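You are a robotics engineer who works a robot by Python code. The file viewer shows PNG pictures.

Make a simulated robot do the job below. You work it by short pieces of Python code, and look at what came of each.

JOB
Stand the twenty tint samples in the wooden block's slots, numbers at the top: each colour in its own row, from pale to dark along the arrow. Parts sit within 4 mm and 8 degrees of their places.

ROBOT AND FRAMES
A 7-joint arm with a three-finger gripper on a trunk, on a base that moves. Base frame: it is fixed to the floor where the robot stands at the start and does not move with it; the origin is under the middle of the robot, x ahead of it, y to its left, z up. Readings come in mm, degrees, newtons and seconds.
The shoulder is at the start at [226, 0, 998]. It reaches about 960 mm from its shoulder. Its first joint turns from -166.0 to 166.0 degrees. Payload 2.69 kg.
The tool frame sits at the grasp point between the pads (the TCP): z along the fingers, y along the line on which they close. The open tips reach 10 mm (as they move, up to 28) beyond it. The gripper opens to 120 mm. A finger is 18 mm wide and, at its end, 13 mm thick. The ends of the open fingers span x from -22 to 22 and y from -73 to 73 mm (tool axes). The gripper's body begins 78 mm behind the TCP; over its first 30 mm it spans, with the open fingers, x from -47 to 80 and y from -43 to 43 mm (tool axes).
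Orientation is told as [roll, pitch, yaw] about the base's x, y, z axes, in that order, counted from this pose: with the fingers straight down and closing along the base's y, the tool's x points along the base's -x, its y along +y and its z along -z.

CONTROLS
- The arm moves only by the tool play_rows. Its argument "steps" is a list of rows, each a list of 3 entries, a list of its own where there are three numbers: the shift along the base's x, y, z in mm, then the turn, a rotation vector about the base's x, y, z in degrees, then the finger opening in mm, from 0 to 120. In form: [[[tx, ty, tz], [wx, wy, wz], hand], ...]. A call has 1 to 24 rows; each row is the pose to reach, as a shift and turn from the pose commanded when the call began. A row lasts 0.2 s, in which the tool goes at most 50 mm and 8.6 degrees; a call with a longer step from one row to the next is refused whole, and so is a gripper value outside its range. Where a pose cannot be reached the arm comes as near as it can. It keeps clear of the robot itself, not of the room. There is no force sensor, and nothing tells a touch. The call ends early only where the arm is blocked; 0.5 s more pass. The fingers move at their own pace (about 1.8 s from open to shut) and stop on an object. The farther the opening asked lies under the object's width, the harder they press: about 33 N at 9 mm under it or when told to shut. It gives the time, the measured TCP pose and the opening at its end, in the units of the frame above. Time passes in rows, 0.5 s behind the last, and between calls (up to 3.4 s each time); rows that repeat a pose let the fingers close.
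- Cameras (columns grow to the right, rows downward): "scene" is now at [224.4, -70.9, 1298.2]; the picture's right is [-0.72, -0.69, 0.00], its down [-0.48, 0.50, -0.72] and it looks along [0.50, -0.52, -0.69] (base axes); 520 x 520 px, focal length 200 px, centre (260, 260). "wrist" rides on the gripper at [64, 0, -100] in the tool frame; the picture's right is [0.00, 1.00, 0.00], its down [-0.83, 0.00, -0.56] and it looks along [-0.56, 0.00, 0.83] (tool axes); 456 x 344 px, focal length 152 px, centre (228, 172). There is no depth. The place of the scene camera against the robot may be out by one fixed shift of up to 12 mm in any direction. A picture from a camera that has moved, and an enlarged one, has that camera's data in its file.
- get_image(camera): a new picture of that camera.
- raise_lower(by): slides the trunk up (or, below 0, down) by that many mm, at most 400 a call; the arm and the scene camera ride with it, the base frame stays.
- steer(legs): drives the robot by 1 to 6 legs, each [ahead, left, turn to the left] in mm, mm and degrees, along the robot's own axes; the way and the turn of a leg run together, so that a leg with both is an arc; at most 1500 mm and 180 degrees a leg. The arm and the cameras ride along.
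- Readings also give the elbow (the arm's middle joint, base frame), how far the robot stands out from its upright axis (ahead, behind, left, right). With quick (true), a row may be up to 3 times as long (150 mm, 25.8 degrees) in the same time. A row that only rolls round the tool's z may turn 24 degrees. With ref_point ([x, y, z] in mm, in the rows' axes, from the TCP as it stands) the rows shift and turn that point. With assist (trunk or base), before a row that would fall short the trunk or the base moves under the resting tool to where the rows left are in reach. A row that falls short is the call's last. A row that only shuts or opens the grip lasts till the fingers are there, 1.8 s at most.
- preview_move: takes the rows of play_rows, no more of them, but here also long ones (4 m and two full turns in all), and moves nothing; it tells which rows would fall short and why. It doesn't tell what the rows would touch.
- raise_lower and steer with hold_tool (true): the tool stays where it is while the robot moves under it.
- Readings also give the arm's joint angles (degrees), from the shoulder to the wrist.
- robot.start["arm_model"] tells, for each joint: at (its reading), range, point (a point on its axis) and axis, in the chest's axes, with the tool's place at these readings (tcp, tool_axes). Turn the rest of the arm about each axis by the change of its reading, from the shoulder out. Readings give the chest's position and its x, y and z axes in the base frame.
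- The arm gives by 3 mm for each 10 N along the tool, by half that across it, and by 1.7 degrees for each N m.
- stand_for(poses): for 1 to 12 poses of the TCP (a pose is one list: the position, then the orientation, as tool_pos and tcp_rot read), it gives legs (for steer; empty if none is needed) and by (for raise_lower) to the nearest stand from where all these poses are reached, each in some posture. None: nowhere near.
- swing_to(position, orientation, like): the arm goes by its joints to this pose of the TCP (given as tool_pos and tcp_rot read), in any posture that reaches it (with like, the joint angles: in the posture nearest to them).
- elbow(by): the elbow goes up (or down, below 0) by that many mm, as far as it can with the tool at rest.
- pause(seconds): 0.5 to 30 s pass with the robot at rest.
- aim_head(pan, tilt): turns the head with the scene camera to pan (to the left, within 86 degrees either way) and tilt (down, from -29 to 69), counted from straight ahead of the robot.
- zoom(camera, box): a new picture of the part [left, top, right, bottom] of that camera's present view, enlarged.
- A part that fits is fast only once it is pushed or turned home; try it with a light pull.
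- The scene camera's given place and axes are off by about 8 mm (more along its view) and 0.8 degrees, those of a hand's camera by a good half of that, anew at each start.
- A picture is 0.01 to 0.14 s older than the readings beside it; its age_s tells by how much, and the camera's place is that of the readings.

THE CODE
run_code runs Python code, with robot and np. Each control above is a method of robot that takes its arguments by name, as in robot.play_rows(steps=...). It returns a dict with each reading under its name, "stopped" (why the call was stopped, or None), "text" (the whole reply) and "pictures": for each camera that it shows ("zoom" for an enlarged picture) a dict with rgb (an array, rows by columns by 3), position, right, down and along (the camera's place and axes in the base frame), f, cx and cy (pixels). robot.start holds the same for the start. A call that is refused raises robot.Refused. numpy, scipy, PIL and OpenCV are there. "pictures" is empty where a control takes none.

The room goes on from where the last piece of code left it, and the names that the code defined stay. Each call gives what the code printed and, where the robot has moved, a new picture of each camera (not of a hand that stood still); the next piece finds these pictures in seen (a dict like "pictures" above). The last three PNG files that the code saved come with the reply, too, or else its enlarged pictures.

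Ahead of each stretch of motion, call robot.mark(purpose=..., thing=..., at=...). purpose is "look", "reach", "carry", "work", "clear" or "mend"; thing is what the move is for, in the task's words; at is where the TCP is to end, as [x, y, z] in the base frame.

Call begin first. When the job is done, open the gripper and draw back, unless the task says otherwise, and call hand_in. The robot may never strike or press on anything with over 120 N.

Request:
begin()

```text
The code runs in /workdir/runs/start0.
t: 0.0
tool_pos: [566.9, -87.3, 1093.6]
tcp_rot: [0.0, -0.1, 0.0]
opening: 120.1
joint angles: [-46.7, 112.9, 52.2, 107.3, 53.5, 115.0, 103.1]
elbow: [468.7, 213.7, 1159.2]
trunk travel left (down, up): [-575.0, 38.0]
robot x, y, heading: [-1.4, 2.3, -0.1]
stands out: [614.0, 306.0, 306.0, 306.0]
chest position: [126.2, -0.2, 996.6]
chest axes: [[1.0, 0.0, 0.0], [0.0, 1.0, 0.0], [0.0, 0.0, 1.0]]
head pan, tilt: [-46.1, 43.8]
at 0 s; pictures: scene, wrist
```

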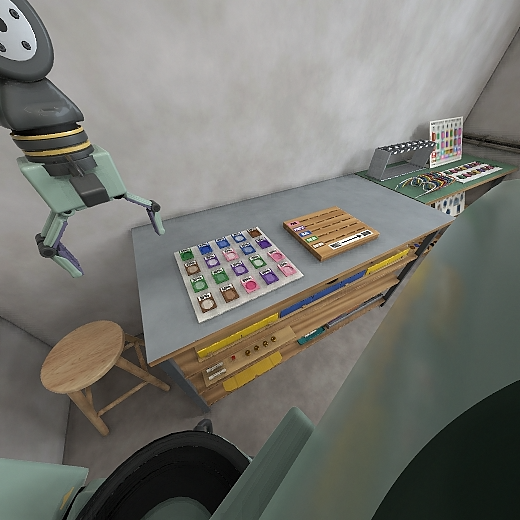

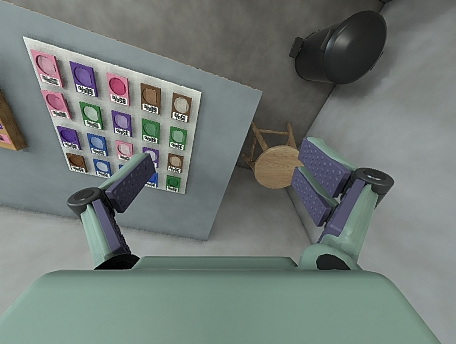

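```python
import json
from PIL import Image
print({k:v for k,v in robot.start.items() if k not in('pictures','text')})
for k,p in robot.start['pictures'].items():
    print(k,{a:b for a,b in p.items() if a!='rgb'},p['rgb'].shape)
z1=robot.zoom(camera='scene',box=[165,205,315,355])
z2=robot.zoom(camera='scene',box=[275,180,385,290])
z3=robot.zoom(camera='wrist',box=[15,20,215,220])
for z in (z1,z2,z3):
    print(z['text'])
    p=z['pictures']['zoom']; print({a:b for a,b in p.items() if a!='rgb'},p['rgb'].shape)
```

```text
{'stopped': None, 't': 0.0, 'tool_pos': [566.9, -87.3, 1093.6], 'tcp_rot': [0.0, -0.1, 0.0], 'opening': 120.1, 'joint angles': [-46.7, 112.9, 52.2, 107.3, 53.5, 115.0, 103.1], 'elbow': [468.7, 213.7, 1159.2], 'trunk travel left (down, up)': [-575.0, 38.0], 'robot x, y, heading': [-1.4, 2.3, -0.1], 'stands out': [614.0, 306.0, 306.0, 306.0], 'chest position': [126.2, -0.2, 996.6], 'chest axes': [[1.0, 0.0, 0.0], [0.0, 1.0, 0.0], [0.0, 0.0, 1.0]], 'head pan, tilt': [-46.1, 43.8], 'arm_model': {'at': [-46.67, 112.89, 52.19, 107.31, 53.46, 115.02, 103.08], 'range': [[-164.0, 164.0], [-66.0, 124.0], [-147.0, 147.0], [2.0, 147.0], [-164.0, 164.0], [-115.0, 115.0], [-172.0, 172.0]], 'point': [[100.0, 0.0, 100.0], [100.0, 0.0, 0.0], [168.3, 72.4, 42.0], [342.1, 216.0, 159.9], [391.2, 129.4, 227.8], [441.3, -86.6, 331.4], [441.3, -86.7, 261.4]], 'axis': [[0.0, 0.0, -1.0], [0.7274, -0.6862, 0.0], [0.6321, 0.6702, 0.3889], [0.6568, -0.1971, -0.7279], [0.2044, -0.8825, 0.4235], [0.9742, 0.2257, 0.0], [0.0001, -0.0005, -1.0]], 'slides': [False, False, False, False, False, False, False], 'tcp': [441.3, -86.8, 96.0], 'tool_axes': [[-1.0, 0.0006, -0.0001], [0.0006, 1.0, -0.0005], [0.0001, -0.0005, -1.0]]}}
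scene {'position': array([ 224.4,  -70.9, 1298.2]), 'right': array([-0.7201, -0.6938,  0.    ]), 'down': array([-0.4802,  0.4984, -0.7218]), 'along': array([ 0.5008, -0.5198, -0.6921]), 'f': 199.9, 'cx': 260.0, 'cy': 260.0, 'age_s': 0.035} (520, 520, 3)
wrist {'position': array([ 503.2,  -88.4, 1193. ]), 'right': array([-0.0027,  1.    , -0.0011]), 'down': array([0.8314, 0.0028, 0.5556]), 'along': array([ 5.556e-01,  6.000e-04, -8.315e-01]), 'f': 151.6, 'cx': 228.0, 'cy': 172.0, 'age_s': 0.028} (344, 456, 3)
3.47 times; it has an f, cx and cy of its own
{'position': array([ 224.4,  -70.9, 1298.2]), 'right': array([-0.7201, -0.6938,  0.    ]), 'down': array([-0.4802,  0.4984, -0.7218]), 'along': array([ 0.5008, -0.5198, -0.6921]), 'f': 693.0, 'cx': 329.3, 'cy': 190.7, 'age_s': 0.035} (520, 520, 3)
4.73 times; it has an f, cx and cy of its own
{'position': array([ 224.4,  -70.9, 1298.2]), 'right': array([-0.7201, -0.6938,  0.    ]), 'down': array([-0.4802,  0.4984, -0.7218]), 'along': array([ 0.5008, -0.5198, -0.6921]), 'f': 945.1, 'cx': -70.9, 'cy': 378.2, 'age_s': 0.035} (520, 520, 3)
1.72 times; it has an f, cx and cy of its own
{'position': array([ 503.2,  -88.4, 1193. ]), 'right': array([-0.0027,  1.    , -0.0011]), 'down': array([0.8314, 0.0028, 0.5556]), 'along': array([ 5.556e-01,  6.000e-04, -8.315e-01]), 'f': 260.7, 'cx': 392.2, 'cy': 261.4, 'age_s': 0.028} (344, 456, 3)
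at 0 s; pictures: 002_zoom.png, 003_zoom.png, 004_zoom.png
```

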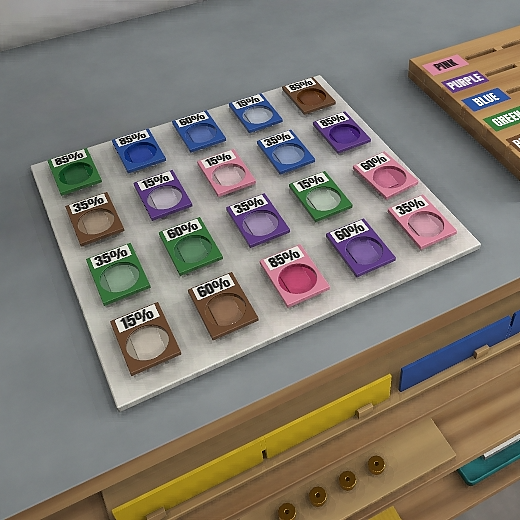

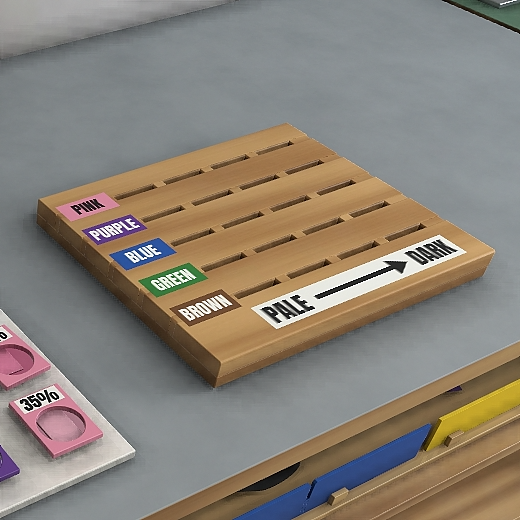

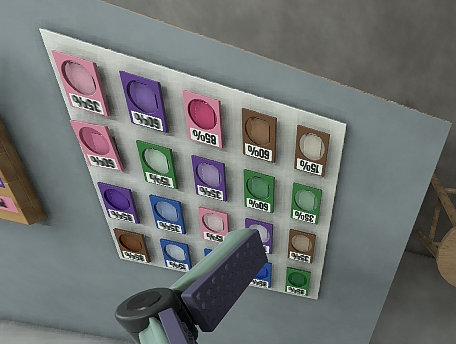

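```python
Z={}
def zoom(name,cam,box):
    z=robot.zoom(camera=cam,box=box); p=z['pictures']['zoom']; Z[name]=p; return p
def save(p,name,scale=2):
    im=Image.fromarray(p['rgb'] if isinstance(p,dict) else p)
    im=im.resize((int(im.width*scale),int(im.height*scale)),Image.LANCZOS); im.save(name)
p=zoom('s_a','scene',[180,255,260,335]); save(p,'a.png')
p=zoom('s_b','scene',[230,220,310,300]); save(p,'b.png')
p=zoom('w_a','wrist',[25,30,135,113]); save(p,'c.png')
```

```text
at 0 s; pictures: a.png, b.png, c.png
```

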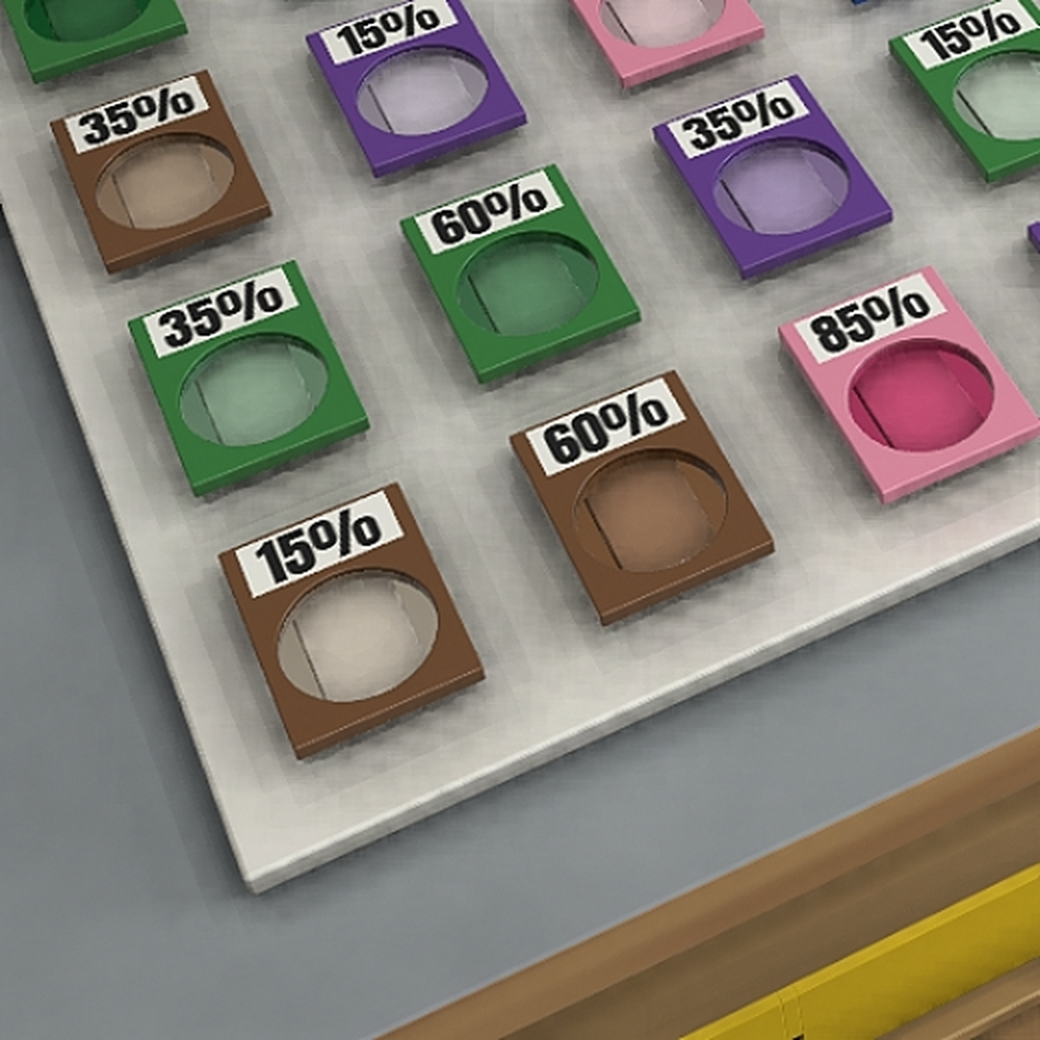

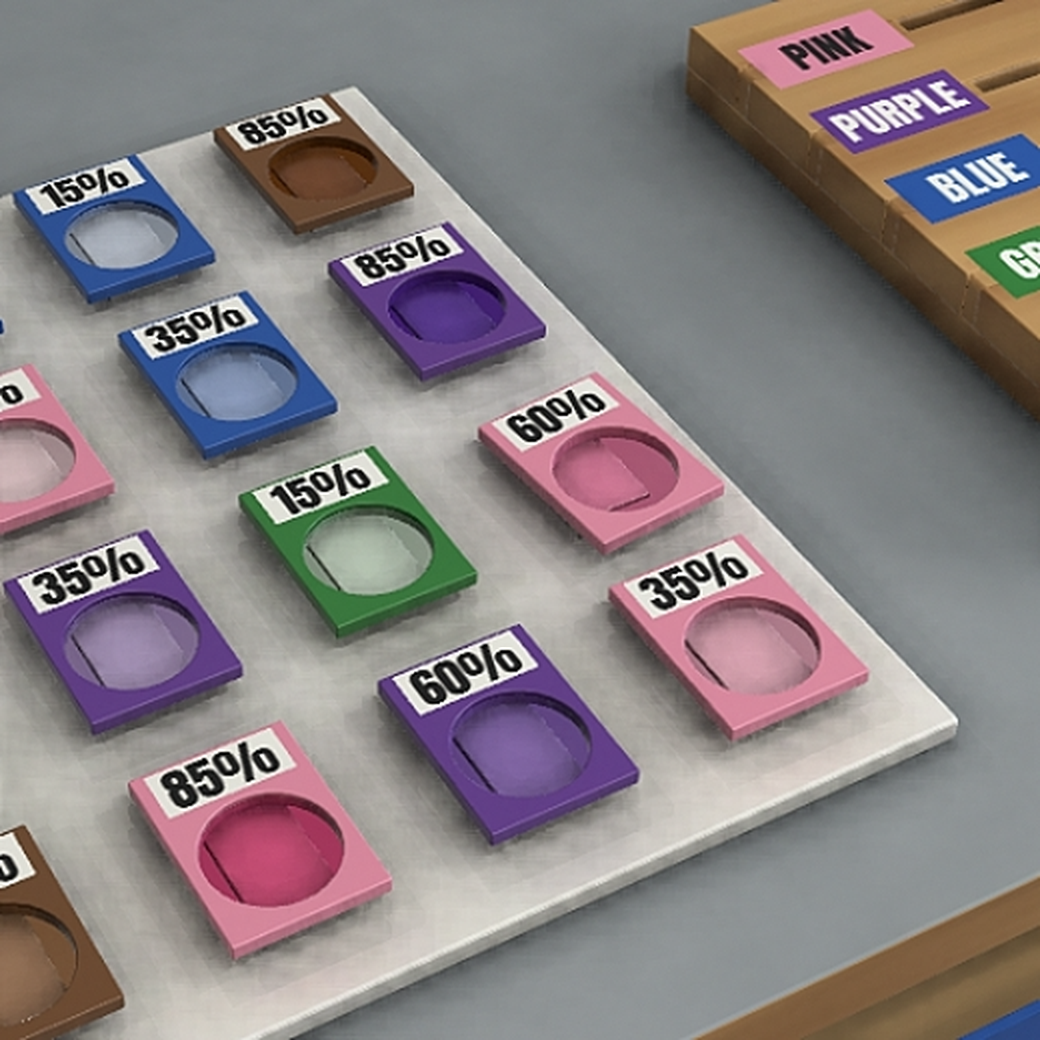

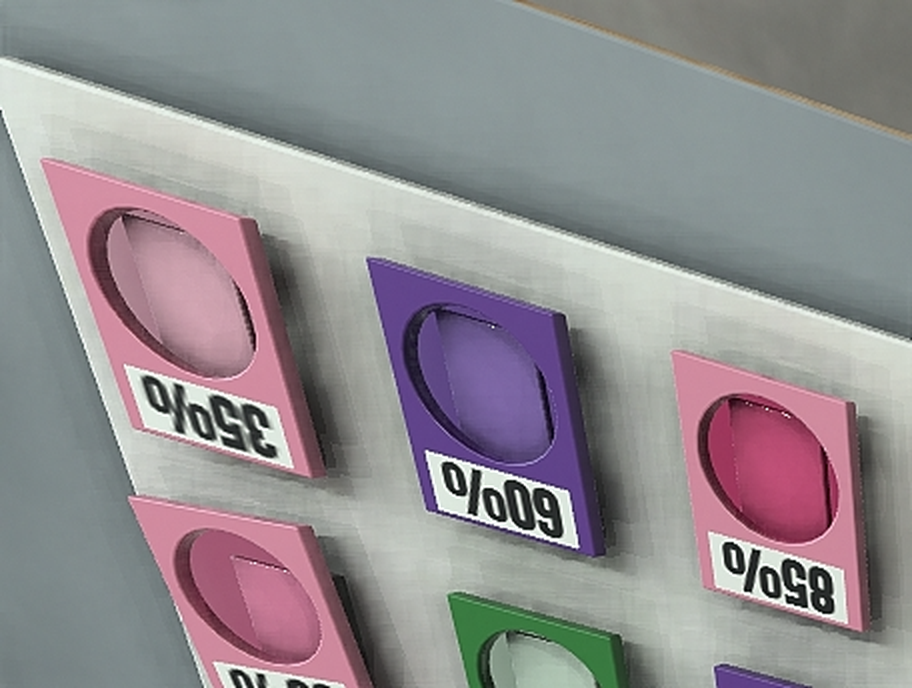

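```python
def ray(p,u,v):
    d=p['along']+p['right']*(u-p['cx'])/p['f']+p['down']*(v-p['cy'])/p['f']
    return np.array(p['position'],float),d/np.linalg.norm(d)
def tri(*obs):
    A=np.zeros((3,3));b=np.zeros(3);rs=[]
    for p,u,v in obs:
        o,d=ray(p,u,v);M=np.eye(3)-np.outer(d,d);A+=M;b+=M@o;rs.append((o,M))
    x=np.linalg.solve(A,b)
    return x,[np.linalg.norm(M@(x-o)) for o,M in rs]
def onz(p,u,v,z):
    o,d=ray(p,u,v);return o+d*(z-o[2])/d[2]
def proj(p,X):
    X=np.atleast_2d(X)-p['position'];w=X@p['along']
    return np.stack([p['cx']+p['f']*(X@p['right'])/w,p['cy']+p['f']*(X@p['down'])/w],-1)
np.set_printoptions(precision=1,suppress=True,linewidth=160)
s1=z1['pictures']['zoom'];s2=z2['pictures']['zoom'];w1=z3['pictures']['zoom']
sb=Z['s_b'];wa=Z['w_a'];sa=Z['s_a']
print('mat near right',tri((s1,481,243),(w1,40,29)))
print('mat near left',tri((s1,119,406),(w1,347,123)))
print('mat far left',tri((s1,31,165),(w1,318,299)))
print('mat far right',tri((s1,318,75),(w1,121,259)))
# pink 35 corners
for a,b in [((868,673),(42,158)),((735,731),(246,217)),((609,585),(311,476)),((741,533),(133,427))]:
    print(tri((sb,a[0]/2,a[1]/2),(wa,b[0]/2,b[1]/2)))
for a,b in [((638,770),(367,257)),((495,834),(555,314)),((377,681),(594,555)),((521,625),(427,509))]:
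    print(tri((sb,a[0]/2,a[1]/2),(wa,b[0]/2,b[1]/2)))
print('block', tri((s2,220,362),(w1,24,222)))
```

```text
mat near right (array([ 444.3, -525.3,  764.2]), [np.float64(0.6370181305218755), np.float64(0.6370181305218153)])
mat near left (array([ 545. , -154.8,  782.7]), [np.float64(2.9048369037883885), np.float64(2.904836903788371)])
mat far left (array([ 905.8, -262.6,  748.5]), [np.float64(5.9415294405340475), np.float64(5.941529440534151)])
mat far right (array([ 796.6, -642.2,  747.1]), [np.float64(0.6646085197273525), np.float64(0.6646085197274204)])
(array([ 465.7, -509.8,  778.5]), [np.float64(1.3004461989587304), np.float64(1.3004461989588785)])
(array([ 477.9, -466.5,  778.6]), [np.float64(0.0643723229289474), np.float64(0.06437232292905587)])
(array([ 537.5, -484.8,  779.1]), [np.float64(0.22794604217261352), np.float64(0.227946042172801)])
(array([ 525.4, -529.7,  776.8]), [np.float64(0.6818143901275081), np.float64(0.6818143901274081)])
(array([ 486.4, -436.4,  781.7]), [np.float64(0.4890915377844712), np.float64(0.48909153778447645)])
(array([ 498.8, -394.2,  781.1]), [np.float64(0.23638128642975065), np.float64(0.2363812864299437)])
(array([ 557.8, -411.9,  780.7]), [np.float64(0.0039102152335895425), np.float64(0.003910215233916789)])
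(array([ 546. , -457.4,  777.3]), [np.float64(0.310744005864524), np.float64(0.31074400586439965)])
block (array([ 542.8, -592.7,  841.6]), [np.float64(116.90546008383507), np.float64(116.90546008383483)])
at 0 s; pictures: none, as the robot has not moved
```

```python
p=zoom('s_c','scene',[305,205,385,285]); save(p,'a.png')
p=zoom('s_d','scene',[278,195,358,275]); save(p,'b.png')
p=zoom('w_b','wrist',[0,80,100,156]); save(p,'c.png')
for nm,uv in dict(nl=(220,362),nr=(495,250),fr=(289,123),fl=(38,199)).items():
    print(nm,[onz(s2,*uv,z) for z in (780,790)])
print('bottom nl',[onz(s2,216,388,z) for z in (755,760,765)])
```

```text
nl [array([ 443.5, -636.5,  780. ]), array([ 439.3, -625.6,  790. ])]
nr [array([ 341.9, -945.5,  780. ]), array([ 339.7, -928.6,  790. ])]
fr [array([  595.7, -1028.3,   780. ]), array([  588.5, -1009.8,   790. ])]
fl [array([ 699.3, -718.8,  780. ]), array([ 690.2, -706.3,  790. ])]
bottom nl [array([ 439.7, -634. ,  755. ]), array([ 437.7, -628.8,  760. ]), array([ 435.7, -623.7,  765. ])]
at 0 s; pictures: a.png, b.png, c.png
```

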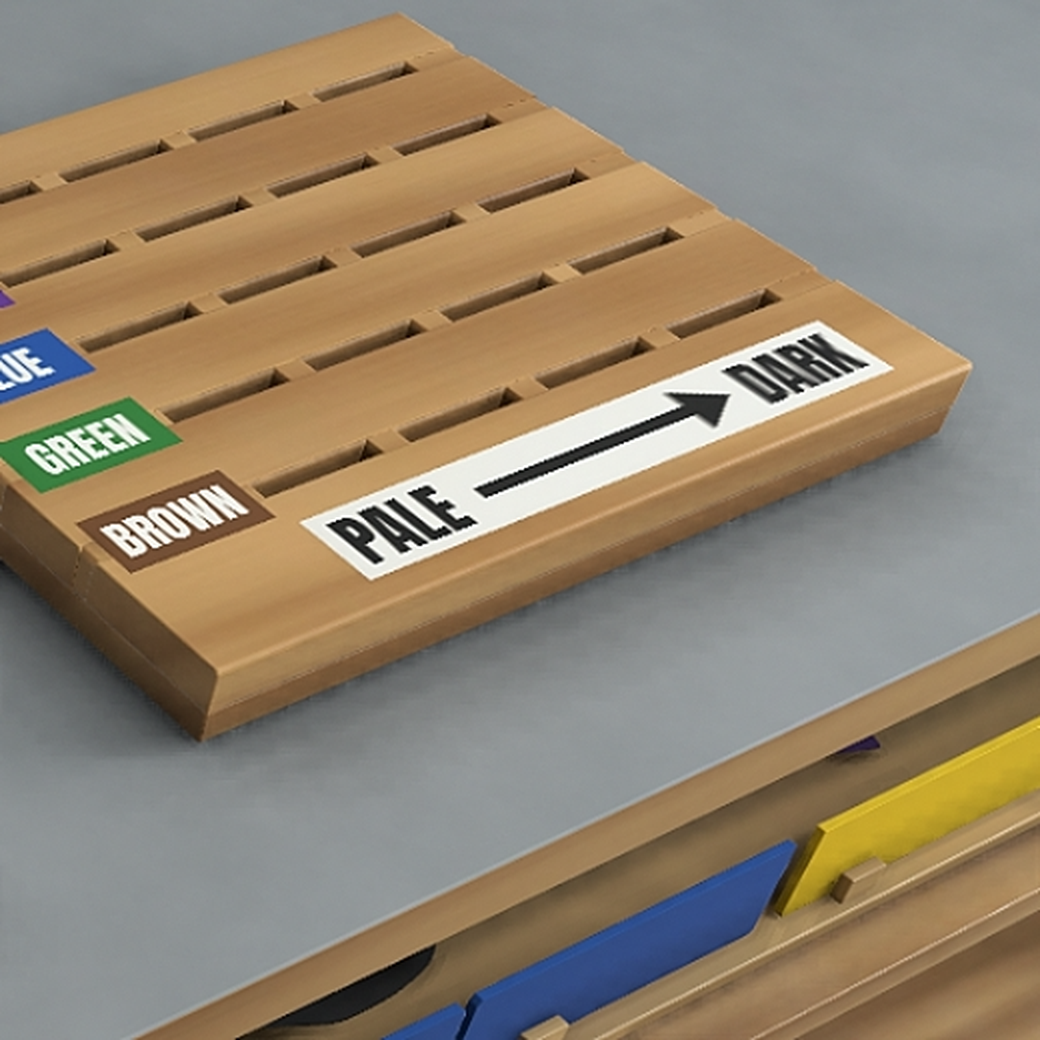

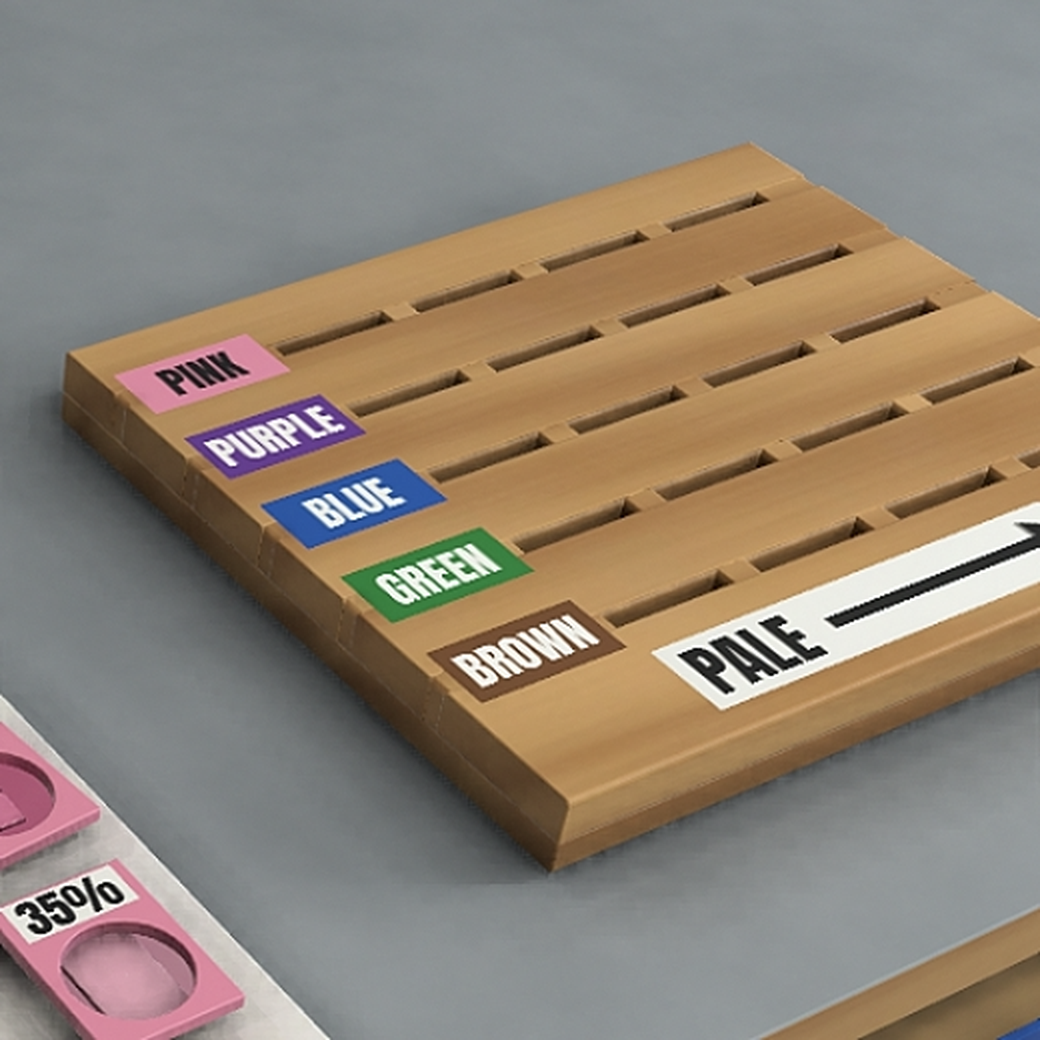

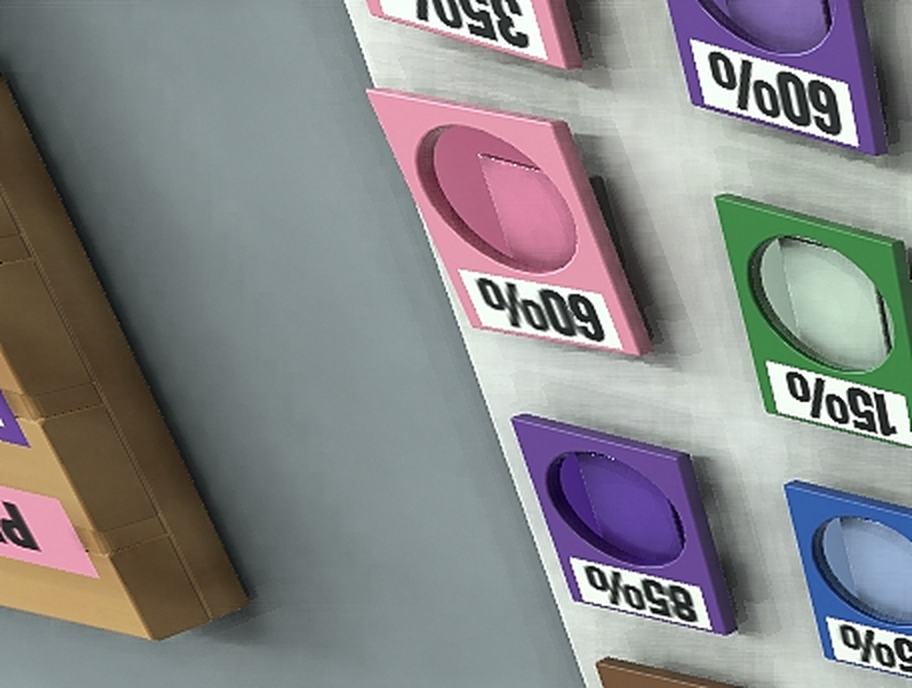

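```python
sc=Z['s_c'];sd=Z['s_d'];wb=Z['w_b']
print('block far-left top',tri((sd,67/2,352/2),(wb,152/2,639/2)))
print('block far-left bottom',tri((sd,62/2,418/2),(wb,248/2,599/2)))
zt=785
th=np.radians(-17.5);ex=np.array([np.cos(th),np.sin(th),0]);ey=np.array([-np.sin(th),np.cos(th),0])
T=lambda X:np.array([X@ex,X@ey,X[2]])
for uv in [(252,486),(371,438),(384,453),(265,501),(399,430),(508,386),(522,400),(413,445),(536,377),(641,336),(654,349),(549,390),(665,327),(767,288),(780,301),(678,339)]:
    print(uv,T(onz(sc,uv[0]/2,uv[1]/2,zt)))
for uv in [(272,346),(383,310),(606,614),(722,570),(663,222),(758,191)]:
    print(uv,T(onz(sd,uv[0]/2,uv[1]/2,zt)))
print('corners',[T(onz(s2,*uv,zt)) for uv in [(220,362),(495,250),(289,123),(38,199)]])
S0=robot.start['pictures']['scene']
print('table',[T(onz(S0,*uv,757)) for uv in [(148,362),(455,217),(131,228),(354,174)]])
print('mat',[T(onz(s1,*uv,764)) for uv in [(481,243),(119,406),(31,165),(318,75)]])
print('stool',T(onz(S0,83,356,450)))
```

```text
block far-left top (array([ 706.3, -729.3,  773.7]), [np.float64(1.3283652137357247), np.float64(1.3283652137357933)])
block far-left bottom (array([ 705. , -728.3,  745.2]), [np.float64(0.6486117821781393), np.float64(0.6486117821781552)])
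(252, 486) [ 671.  -536.7  785. ]
(371, 438) [ 671.5 -587.   785. ]
(384, 453) [ 663.7 -585.1  785. ]
(265, 501) [ 663.3 -535.2  785. ]
(399, 430) [ 670.3 -597.9  785. ]
(508, 386) [ 670.8 -646.3  785. ]
(522, 400) [ 663.1 -644.7  785. ]
(413, 445) [ 662.3 -596.2  785. ]
(536, 377) [ 670.1 -658.1  785. ]
(641, 336) [ 670.  -706.5  785. ]
(654, 349) [ 662.6 -704.6  785. ]
(549, 390) [ 662.8 -656.5  785. ]
(665, 327) [ 669.8 -717.7  785. ]
(767, 288) [ 669.4 -766.5  785. ]
(780, 301) [ 661.8 -764.1  785. ]
(678, 339) [ 662.8 -716.1  785. ]
(272, 346) [ 845.  -537.6  785. ]
(383, 310) [ 844.9 -587.3  785. ]
(606, 614) [ 671.3 -538.3  785. ]
(722, 570) [ 670.7 -586.3  785. ]
(663, 222) [ 843.  -719.5  785. ]
(758, 191) [ 843.  -767.9  785. ]
corners [array([ 610.7, -469.1,  785. ]), array([ 606.8, -791.2,  785. ]), array([ 871.1, -793.8,  785. ]), array([ 876.9, -470.7,  785. ])]
table [array([537.3, 161. , 757. ]), array([  536. , -1283.5,   757. ]), array([1211.4,  158.1,  757. ]), array([ 1186.5, -1277.4,   757. ])]
mat [array([ 581.2, -366.8,  764. ]), array([579.4,  14. , 764. ]), array([927.7,  16.4, 764. ]), array([ 929.9, -361. ,  764. ])]
stool [860.3 482.8 450. ]
at 0 s; pictures: none, as the robot has not moved
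```

```python
p=zoom('g_a','scene',[15,140,175,300]); save(p,'a.png')
p=zoom('g_b','wrist',[55,135,215,275]); save(p,'b.png')
p=zoom('g_c','wrist',[265,125,425,275]); save(p,'c.png')
```

```text
at 0 s; pictures: a.png, b.png, c.png
```

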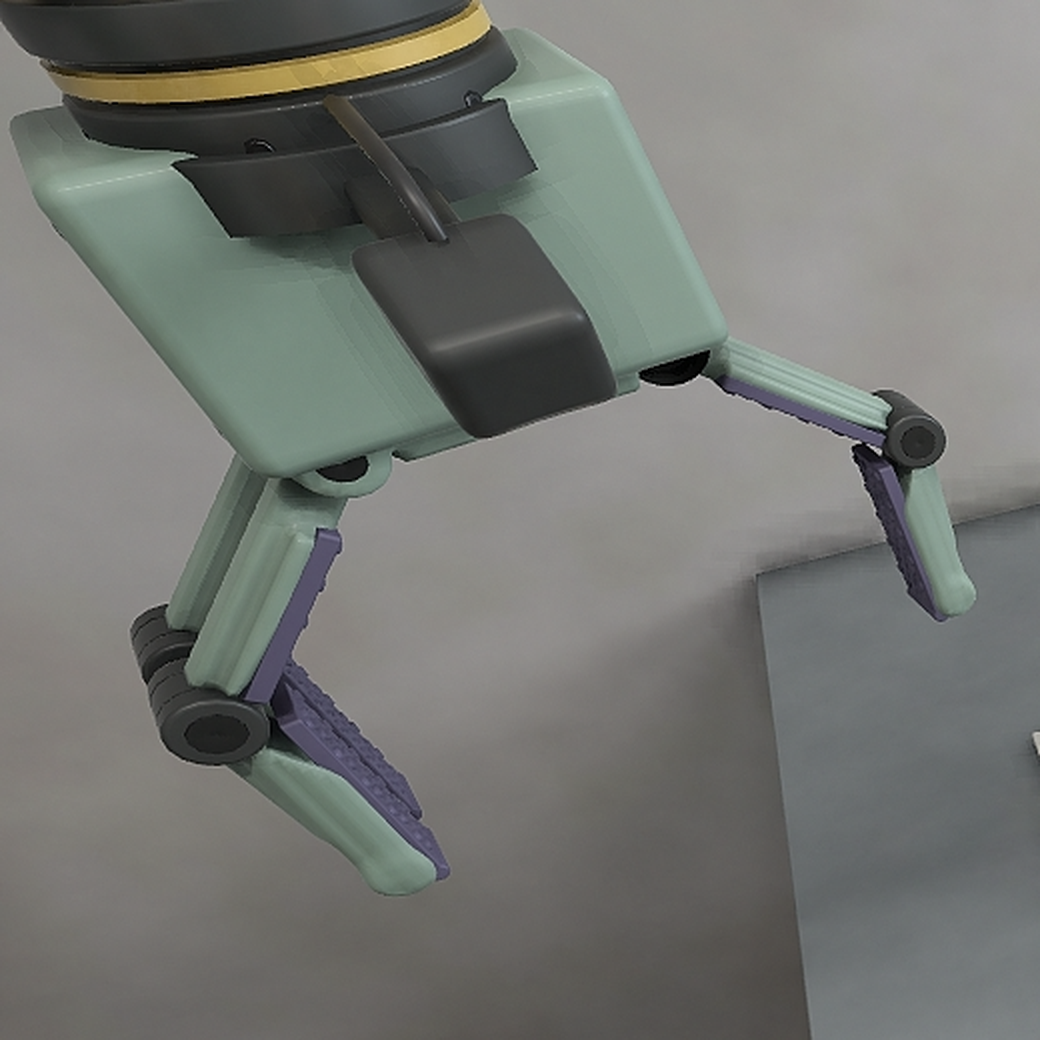

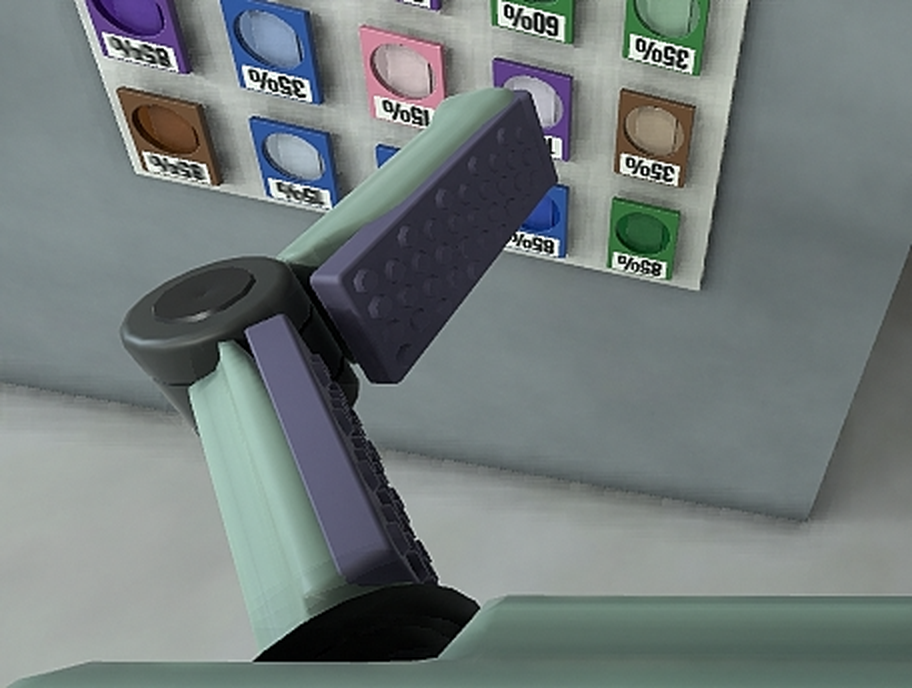

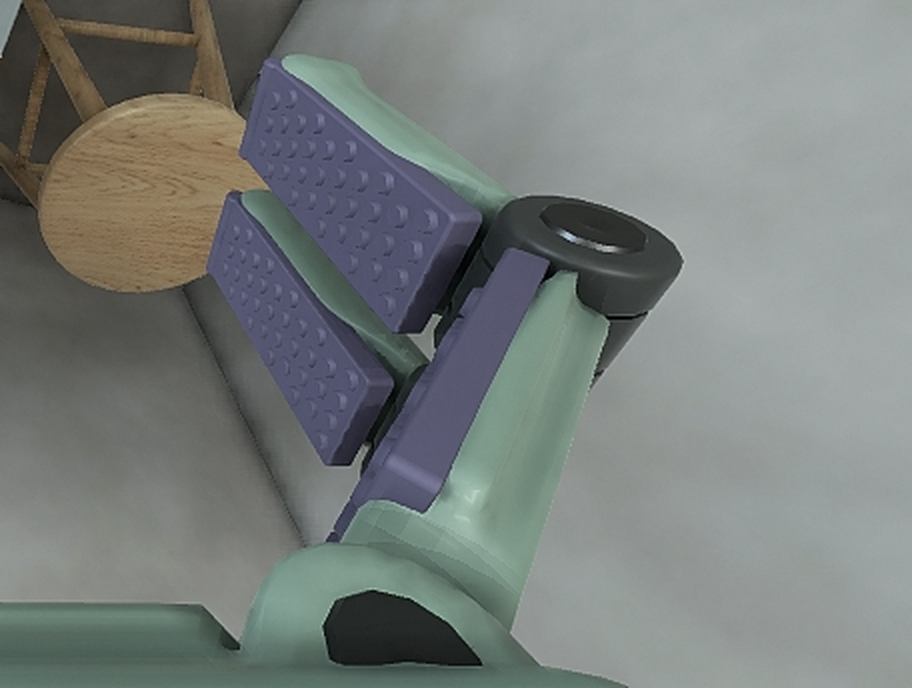

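```python
from scipy.spatial.transform import Rotation as Rot
from scipy.optimize import least_squares
am=robot.start['arm_model']
Q0=np.array(am['at']);PT=np.array(am['point']);AX=np.array(am['axis']);RG=np.array(am['range'])
R0=np.diag([-1.,1,-1])
def rpy2R(r): return Rot.from_euler('xyz',r,degrees=True).as_matrix()@R0
def R2rpy(R): return Rot.from_matrix(R@R0.T).as_euler('xyz',degrees=True)
def fk(q):
    R=np.eye(3);t=np.zeros(3);pts=[]
    for i in range(7):
        pts.append(R@PT[i]+t)
        Ri=Rot.from_rotvec(AX[i]/np.linalg.norm(AX[i])*np.radians(q[i]-Q0[i])).as_matrix()
        t=t+R@(PT[i]-Ri@PT[i]);R=R@Ri
    return R@np.array(am['tcp'])+t,R@np.array(am['tool_axes']).T,np.array(pts)
def toolR(alpha,yaw):
    # alpha: lean of the hand; 20 = picking, -70 = placing
    a=np.radians(alpha);e=np.array([np.cos(np.radians(yaw)),np.sin(np.radians(yaw)),0]);Zz=np.array([0,0,1.])
    z=-np.sin(a)*e-np.cos(a)*Zz;x=np.cos(a)*e-np.sin(a)*Zz
    return np.stack([x,np.cross(z,x),z],1)
def ik(p,R,q0,w=0.02):
    def f(q):
        pp,RR,_=fk(q)
        return np.r_[pp-p,Rot.from_matrix(RR@R.T).as_rotvec()*300,w*(q-q0)]
    r=least_squares(f,np.clip(q0,RG[:,0]+.1,RG[:,1]-.1),bounds=(RG[:,0],RG[:,1]))
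    return r.x,np.linalg.norm(r.fun[:6])
B=lambda X,Y,z:X*ex+Y*ey+np.array([0,0,z])
poses=[]
for X,Y in [(640,-25),(640,-335),(910,-25),(910,-335)]:
    poses.append(list(B(X,Y,800))+list(R2rpy(toolR(20,-17.5))))
for X,Y in [(650,-561),(650,-742),(825,-561),(825,-742)]:
    poses.append(list(B(X,Y,825))+list(R2rpy(toolR(-70,-17.5))))
print(np.array(poses))
r=robot.stand_for(poses=[[float(a) for a in p] for p in poses]);print(r['text'])
print(fk(np.zeros(7))[2],fk(np.zeros(7))[0],fk(np.zeros(7))[1])
```

```text
[[ 602.9 -216.3  800.     0.   -20.   162.5]
 [ 509.6 -511.9  800.     0.   -20.   162.5]
 [ 860.4 -297.5  800.     0.   -20.   162.5]
 [ 767.1 -593.1  800.     0.   -20.   162.5]
 [ 451.2 -730.5  825.     0.    70.   162.5]
 [ 396.8 -903.1  825.     0.    70.   162.5]
 [ 618.1 -783.1  825.     0.    70.   162.5]
 [ 563.7 -955.7  825.     0.    70.   162.5]]
legs: [[150.0, -225.0, 0.0], [0.0, 0.0, -15.0]]
by: 0.0
[[ 100.     0.   100. ]
 [ 100.     0.     0. ]
 [ 100.    -0.  -108. ]
 [ 135.3   -0.  -360. ]
 [ 100.     0.1 -475.2]
 [ 100.     0.1 -719.9]
 [ 100.     0.1 -789.9]] [ 100.     0.1 -955.4] [[-1.  0.  0.]
 [ 0.  1.  0.]
 [-0.  0. -1.]]
at 0 s; pictures: scene, wrist
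```

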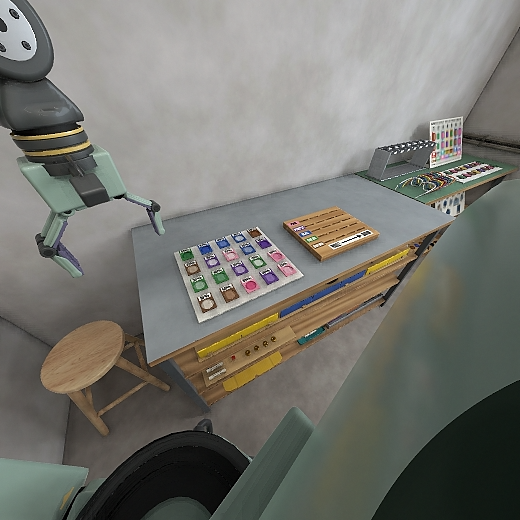

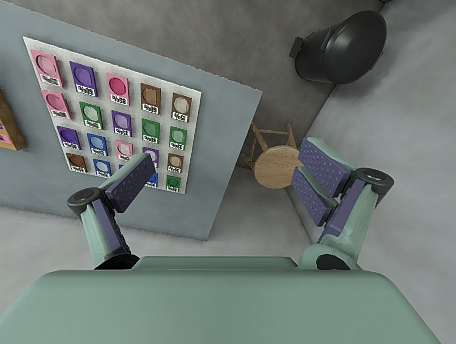

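```python
def Rz(d): return Rot.from_euler('z',d,degrees=True).as_matrix()
def ikm(p,R,q0):
    mid=RG.mean(1);hw=(RG[:,1]-RG[:,0])/2
    def f(q):
        pp,RR,_=fk(q)
        mg=np.minimum(q-RG[:,0],RG[:,1]-q)
        return np.r_[pp-p,Rot.from_matrix(RR@R.T).as_rotvec()*300,0.003*(q-q0),0.03*np.maximum(0,35-mg)]
    r=least_squares(f,np.clip(q0,RG[:,0]+.1,RG[:,1]-.1),bounds=(RG[:,0],RG[:,1]),max_nfev=60)
    return r.x,np.linalg.norm(r.fun[:6])
def tochest(P,R,stand,hd,dz=0):
    c=B(stand[0],stand[1],0)+Rz(hd)@np.array([127.6,-2.3,996.6+dz])
    return Rz(-hd)@(P-c),Rz(-hd)@R
import time
t0=time.time()
for stand,hd in [((170,-250),-17.5),((170,-350),-17.5),((120,-300),-17.5)]:
    print(stand,hd)
    q=np.array([-20,110,40,90,40,90,-80.])
    for X,Y,z,al in [(640,-25,795,20),(910,-25,795,20),(910,-335,795,20),(640,-335,795,20),(730,-450,900,-25),(825,-561,825,-70),(825,-742,825,-70),(650,-742,825,-70),(650,-561,825,-70)]:
        p_,R_=tochest(B(X,Y,z),toolR(al,-17.5),stand,hd)
        q,e=ikm(p_,R_,q)
        print((X,Y),q,round(e,1),'elbow',fk(q)[2][3])
print(time.time()-t0)
```

```text
(170, -250) -17.5
(640, -25) [-97.4 104.4  94.4 125.   71.8  96.3 -25.6] 0.0 elbow [ 89.7 351.   87. ]
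(910, -25) [-52.9 105.2 110.   68.4  64.5  97.5 -10.3] 0.0 elbow [338.1 259.4  82.6]
(910, -335) [-30.7 102.3 102.1  79.4  61.2  94.6 -45.6] 0.0 elbow [421.3 151.   69.4]
(640, -335) [-54.   96.9  89.1 136.2  64.8  88.5 -81.1] 0.0 elbow [338.6 268.2  43.9]
(730, -450) [ -32.6  106.1   73.4  137.5   91.    96.2 -105.9] 0.0 elbow [407.4 156.2 109.4]
(825, -561) [   1.8  110.8  118.2  127.4  142.7  103.6 -135.1] 0.0 elbow [441.4 -41.7 112.1]
(825, -742) [  26.2  104.9  118.8   94.9  136.5   99.3 -125.7] 0.0 elbow [ 402.3 -183.5   75.9]
(650, -742) [  42.9  108.9  120.8  104.   120.   113.  -142.1] 0.0 elbow [ 333.3 -257.9   99.5]
(650, -561) [  29.8  118.3  123.3  138.1  113.6  115.  -164.3] 0.0 elbow [ 368.6 -187.5  153.5]
(170, -350) -17.5
(640, -25) [-100.8  105.5   97.6  112.2   75.1   97.1   -8.9] 0.0 elbow [ 69.  348.5  91.6]
(910, -25) [-52.6 103.1 114.1  52.3  66.4  99.8   5.5] 0.0 elbow [340.4 261.6  67.8]
(910, -335) [-40.9 103.4 103.1  81.   62.5  95.6 -36.5] 0.0 elbow [388.5 204.6  75.7]
(640, -335) [-72.3  99.6  90.  138.   65.4  91.5 -64.4] 0.0 elbow [241.3 327.5  60.1]
(730, -450) [-54.3 103.1  67.7 146.   89.3  92.9 -93.6] 0.0 elbow [329.2 263.3  94.6]
(825, -561) [ -14.7  111.5  118.6  141.   151.9  103.3 -134.8] 0.0 elbow [437.7  56.8 116.4]
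(825, -742) [  13.1  108.7  118.3  114.2  138.7  102.4 -132. ] 0.0 elbow [ 430.3 -108.6   99.7]
(650, -742) [  34.8  114.1  121.4  123.8  115.9  115.  -154.2] 0.0 elbow [ 358.9 -216.5  130.3]
(650, -561) [  26.2  120.   127.4  147.   111.7  115.  -172. ] 34.9 elbow [ 377.1 -167.6  161.1]
(120, -300) -17.5
(640, -25) [-91.6 105.1  97.5 111.2  72.5  96.9 -17.1] 0.0 elbow [125.3 349.7  89. ]
(910, -25) [-41.5 100.6 115.2  40.2  65.6 102.4   5.5] 0.0 elbow [388.4 212.2  51.1]
(910, -335) [-27.9 103.6 108.7  65.4  58.6  96.2 -32.9] 0.0 elbow [427.2 135.4  73.9]
(640, -335) [-59.5  99.1  91.1 128.8  64.9  90.9 -67.9] 0.0 elbow [310.7 288.5  56.5]
(730, -450) [-43.1 103.3  73.5 135.2  94.   93.5 -93.1] 0.0 elbow [377.2 213.2  92.4]
(825, -561) [ -10.7  109.3  116.9  128.7  151.    97.6 -128.9] 0.0 elbow [445.   33.  103.5]
(825, -742) [  16.5  105.5  118.2  100.   140.8   95.8 -124.4] 0.0 elbow [ 428.1 -129.4   80.3]
(650, -742) [  31.4  109.2  118.9  113.   125.7  112.7 -141.7] 0.0 elbow [ 379.  -206.4  101.9]
(650, -561) [  14.8  117.3  122.7  144.6  125.7  115.  -159.2] 0.0 elbow [ 410.3 -112.8  147.8]
2.6001222133636475
at 0 s; pictures: none, as the robot has not moved
```

```python
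tests=[(640,-25,795,20),(910,-25,795,20),(910,-335,795,20),(640,-335,795,20),(730,-450,900,-25),(825,-561,825,-70),(825,-742,825,-70),(650,-742,825,-70),(650,-561,825,-70)]
for dz in (30,-60):
  for Xs in (80,110,140):
    for Ys in (-140,-200,-260):
        q=np.array([-90,104,94,120,70,96,-25.]);out=[]
        for X,Y,z,al in tests:
            p_,R_=tochest(B(X,Y,z),toolR(al,-17.5),(Xs,Ys),-17.5,dz)
            q,e=ikm(p_,R_,q)
            mg=np.minimum(q-RG[:,0],RG[:,1]-q)
            out.append('%d:%2.0f/%3.0f%s'%(mg.argmin()+1,mg.min(),q[3],'!' if e>1 else ' '))
        print(dz,Xs,Ys,' '.join(out))
```

```text
30 80 -140 6:23/118  6:16/ 45  6:16/ 34  6:28/113  2:21/113  5:19/ 98  5:24/ 51  6:15/ 72  6: 5/114 
30 80 -200 6:22/114  6:14/ 37  6:18/ 43  6:28/118  2:22/121  5:16/108  5:23/ 71  6:11/ 88  6: 2/125 
30 80 -260 6:21/109  6:10/ 16  6:18/ 48  6:26/120  4:20/127  5:12/117  5:21/ 86  6: 8/102  6: 0/134 
30 110 -140 6:23/124  6:19/ 58  6:21/ 51  4:28/119  2:20/118  2:20/101  5:25/ 57  6:12/ 74  6: 2/115 
30 110 -200 6:22/120  6:17/ 53  6:21/ 57  4:24/123  2:21/125  5:17/112  5:24/ 75  6: 8/ 90  6: 0/126 
30 110 -260 6:21/114  6:15/ 44  6:21/ 61  4:21/126  4:15/132  5:13/121  5:22/ 89  6: 5/103  6: 0/136 
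30 140 -140 4:18/129  6:20/ 69  6:23/ 63  4:23/124  2:19/121  6:17/105  5:26/ 61  6:10/ 75  6: 0/116 
30 140 -200 6:22/125  6:20/ 64  6:22/ 68  4:19/128  4:18/129  6:16/115  6:22/ 79  6: 6/ 91  6: 0/127 
30 140 -260 6:21/119  6:18/ 57  6:22/ 71  4:16/131  4:11/136  6:15/124  6:19/ 93  6: 3/104  6: 0/137 
-60 80 -140 6:15/117  6: 9/ 42  6: 8/ 30  6:21/112  2:15/108  2:15/101  2:24/ 56  6:12/ 75  6: 5/117 
-60 80 -200 6:14/113  6: 6/ 33  6:10/ 40  6:21/116  2:16/116  2:15/111  2:20/ 74  6: 8/ 91  6: 3/128 
-60 80 -260 6:13/107  6: 2/ 11! 6:11/ 45  6:19/119  2:17/122  2:15/120  2:17/ 89  6: 6/105  6: 0/138 
-60 110 -140 6:15/122  6:12/ 56  6:14/ 49  6:22/117  2:14/112  2:14/104  2:23/ 61  6: 9/ 77  6: 3/118 
-60 110 -200 6:14/118  6:11/ 51  6:14/ 55  6:21/122  2:15/120  2:14/115  2:19/ 78  6: 6/ 93  6: 0/129 
-60 110 -260 6:14/113  6: 8/ 41  6:14/ 59  6:20/124  2:16/126  2:14/124  2:16/ 92  6: 5/106  6: 0/140 
-60 140 -140 6:16/128  6:13/ 67  6:15/ 61  6:23/122  2:13/116  2:13/108  2:22/ 65  6: 7/ 78  6: 1/119 
-60 140 -200 6:15/124  6:12/ 62  6:15/ 66  4:20/127  2:14/124  2:12/118  2:18/ 82  6: 5/ 94  6: 0/131 
-60 140 -260 6:14/118  6:12/ 55  6:14/ 69  4:17/130  2:15/130  2:12/127  2:15/ 96  6: 3/107  6: 0/141
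at 0 s; pictures: none, as the robot has not moved
```

```python
import cv2
def mosaic(cam,box,s=4):
    Wd,Ht=(456,344) if cam=='wrist' else (520,520)
    tw,th_=Wd//s,Ht//s
    l,t,r,b=[int(round(v)) for v in box]
    nx=int(np.ceil((r-l)/tw));ny=int(np.ceil((b-t)/th_))
    l=int(np.clip(l-(nx*tw-(r-l))//2,0,Wd-nx*tw));t=int(np.clip(t-(ny*th_-(b-t))//2,0,Ht-ny*th_))
    img=np.zeros((ny*Ht,nx*Wd,3),np.uint8);P=None
    for j in range(ny):
        for i in range(nx):
            p=robot.zoom(camera=cam,box=[l+i*tw,t+j*th_,l+(i+1)*tw,t+(j+1)*th_])['pictures']['zoom']
            img[j*Ht:(j+1)*Ht,i*Wd:(i+1)*Wd]=p['rgb']
            if P is None:P=dict(p)
    P['rgb']=img;return P
def ortho(p,z,X0,X1,Y0,Y1,k=2.5):
    # top view, far side up, left side left
    Xs=X1-(np.arange(int((X1-X0)*k))+.5)/k;Ys=Y1-(np.arange(int((Y1-Y0)*k))+.5)/k
    XX,YY=np.meshgrid(Xs,Ys,indexing='ij')
    Pw=XX[...,None]*ex+YY[...,None]*ey+np.array([0,0,z])
    uv=proj(p,Pw.reshape(-1,3)).reshape(XX.shape+(2,)).astype(np.float32)-.5
    return cv2.remap(p['rgb'],uv[...,0],uv[...,1],cv2.INTER_CUBIC)
t0=time.time()
MS0=mosaic('scene',[165,195,395,330],5)
print(time.time()-t0,MS0['rgb'].shape,MS0['f'],MS0['cx'],MS0['cy'])
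MW0=mosaic('wrist',[0,0,456,344],4)
print(time.time()-t0,MW0['rgb'].shape,MW0['f'],MW0['cx'],MW0['cy'])
Image.fromarray(ortho(MS0,779,570,940,-380,30)).save('a.png')
Image.fromarray(ortho(MS0,785,595,890,-805,-460,3)).save('b.png')
```

```text
8.150294780731201 (1040, 1560, 3) 999.6 680.0 505.0
19.792051076889038 (1376, 1824, 3) 606.2 912.0 688.0
at 0 s; pictures: a.png, b.png
```

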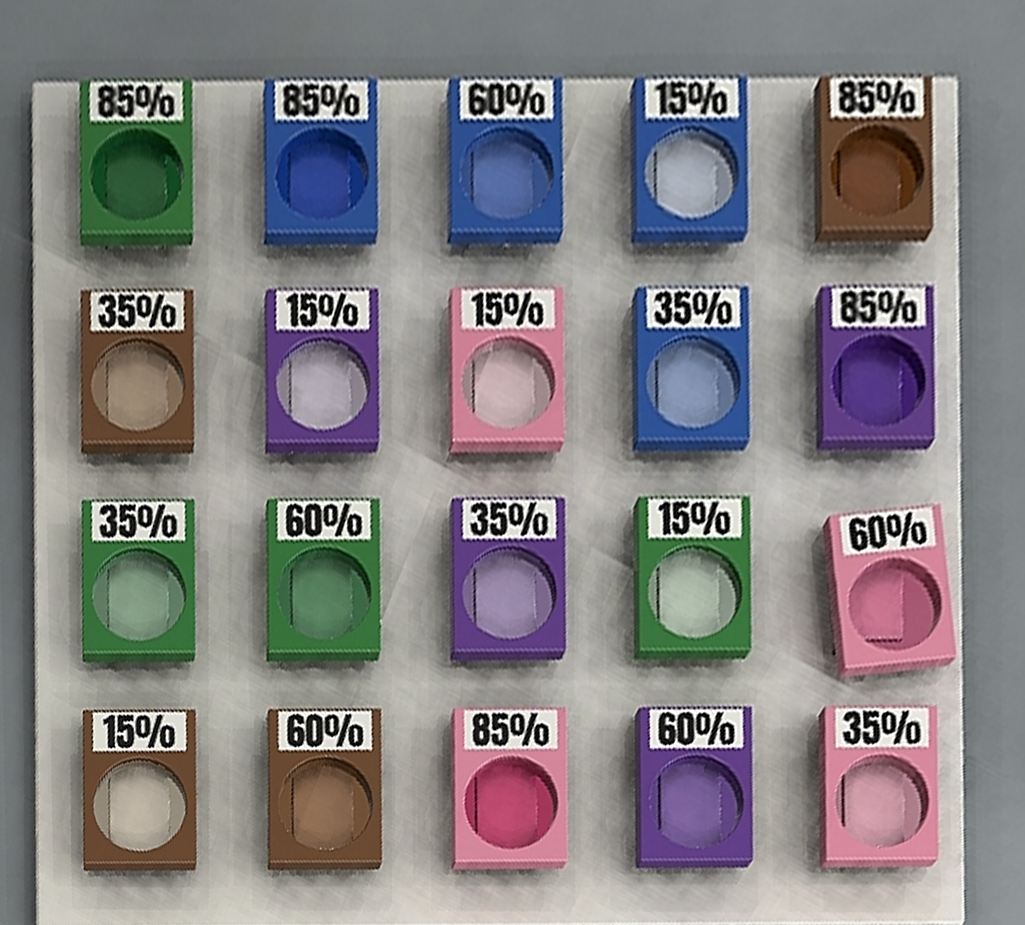

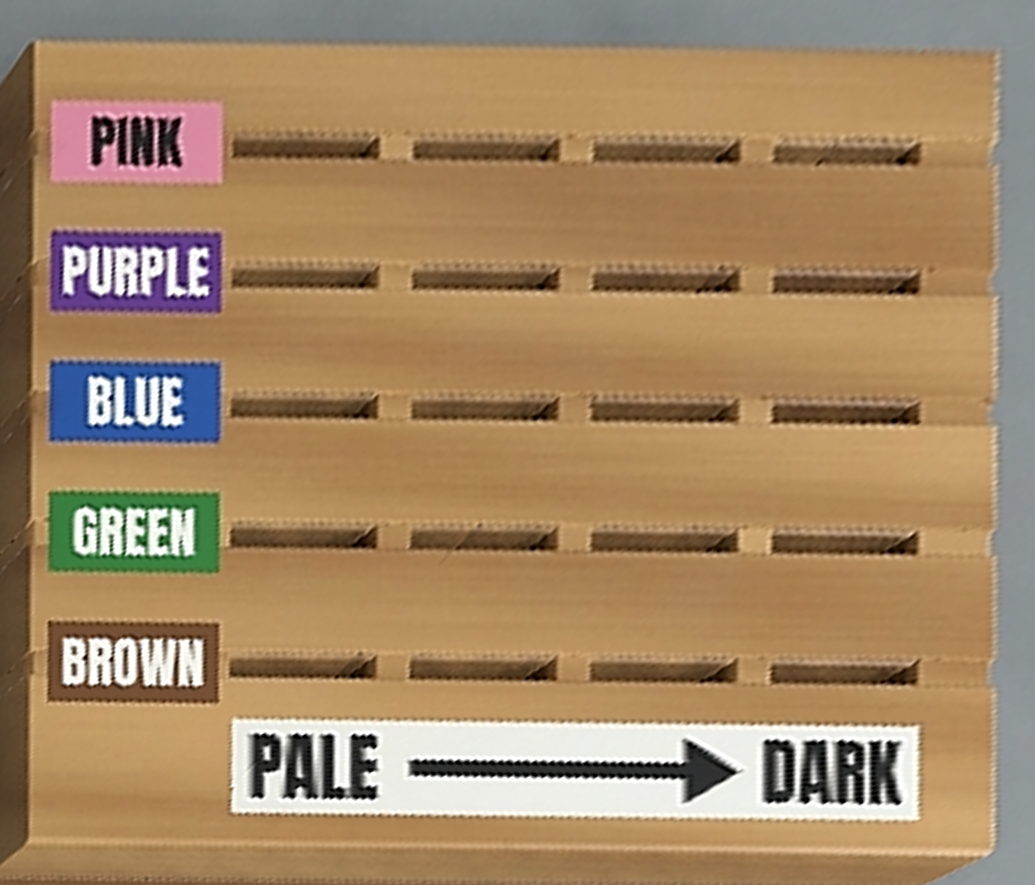

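```python
LAY=[['brown15','brown60','pink85','purple60','pink35'],['green35','green60','purple35','green15','pink60'],['brown35','purple15','pink15','blue35','purple85'],['green85','blue85','blue60','blue15','brown85']]
RC={LAY[r][c]:(r,c) for r in range(4) for c in range(5)}
def nice(n): return '%s %s%% tint sample'%(n[:-2],n[-2:])
fl=lambda a:[float(round(x,2)) for x in a]
robot.mark(purpose='reach',thing=nice('pink15'),at=fl(B(815,-173,800)))
r=robot.steer(legs=[[66,-163,-17.5]]);print(r['text'])
r=robot.aim_head(pan=-25,tilt=46);print(r['text'])
```

```text
t: 2.2
tool_pos: [556.0, -422.3, 1094.5]
tcp_rot: [0.1, 0.1, -17.5]
opening: 120.1
joint angles: [-46.7, 112.9, 52.2, 107.3, 53.5, 115.0, 103.1]
elbow: [550.2, -102.1, 1156.5]
trunk travel left (down, up): [-575.0, 38.0]
robot x, y, heading: [39.2, -166.5, -17.4]
stands out: [614.0, 306.0, 306.0, 306.0]
chest position: [160.7, -208.4, 998.3]
chest axes: [[0.954, -0.2997, -0.0001], [0.2997, 0.954, 0.0001], [0.0, -0.0001, 1.0]]
head pan, tilt: [-46.1, 43.8]
t: 3.5
tool_pos: [556.0, -422.6, 1094.5]
tcp_rot: [0.1, 0.1, -17.5]
opening: 120.1
joint angles: [-46.7, 112.9, 52.2, 107.3, 53.5, 115.0, 103.1]
elbow: [552.7, -106.3, 1159.0]
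trunk travel left (down, up): [-575.0, 38.0]
robot x, y, heading: [39.2, -166.8, -17.4]
stands out: [614.0, 306.0, 306.0, 306.0]
chest position: [160.7, -208.7, 998.3]
chest axes: [[0.954, -0.2998, 0.0], [0.2998, 0.954, 0.0], [0.0, 0.0, 1.0]]
head pan, tilt: [-25.1, 46.1]
at 3 s; pictures: scene, wrist
```

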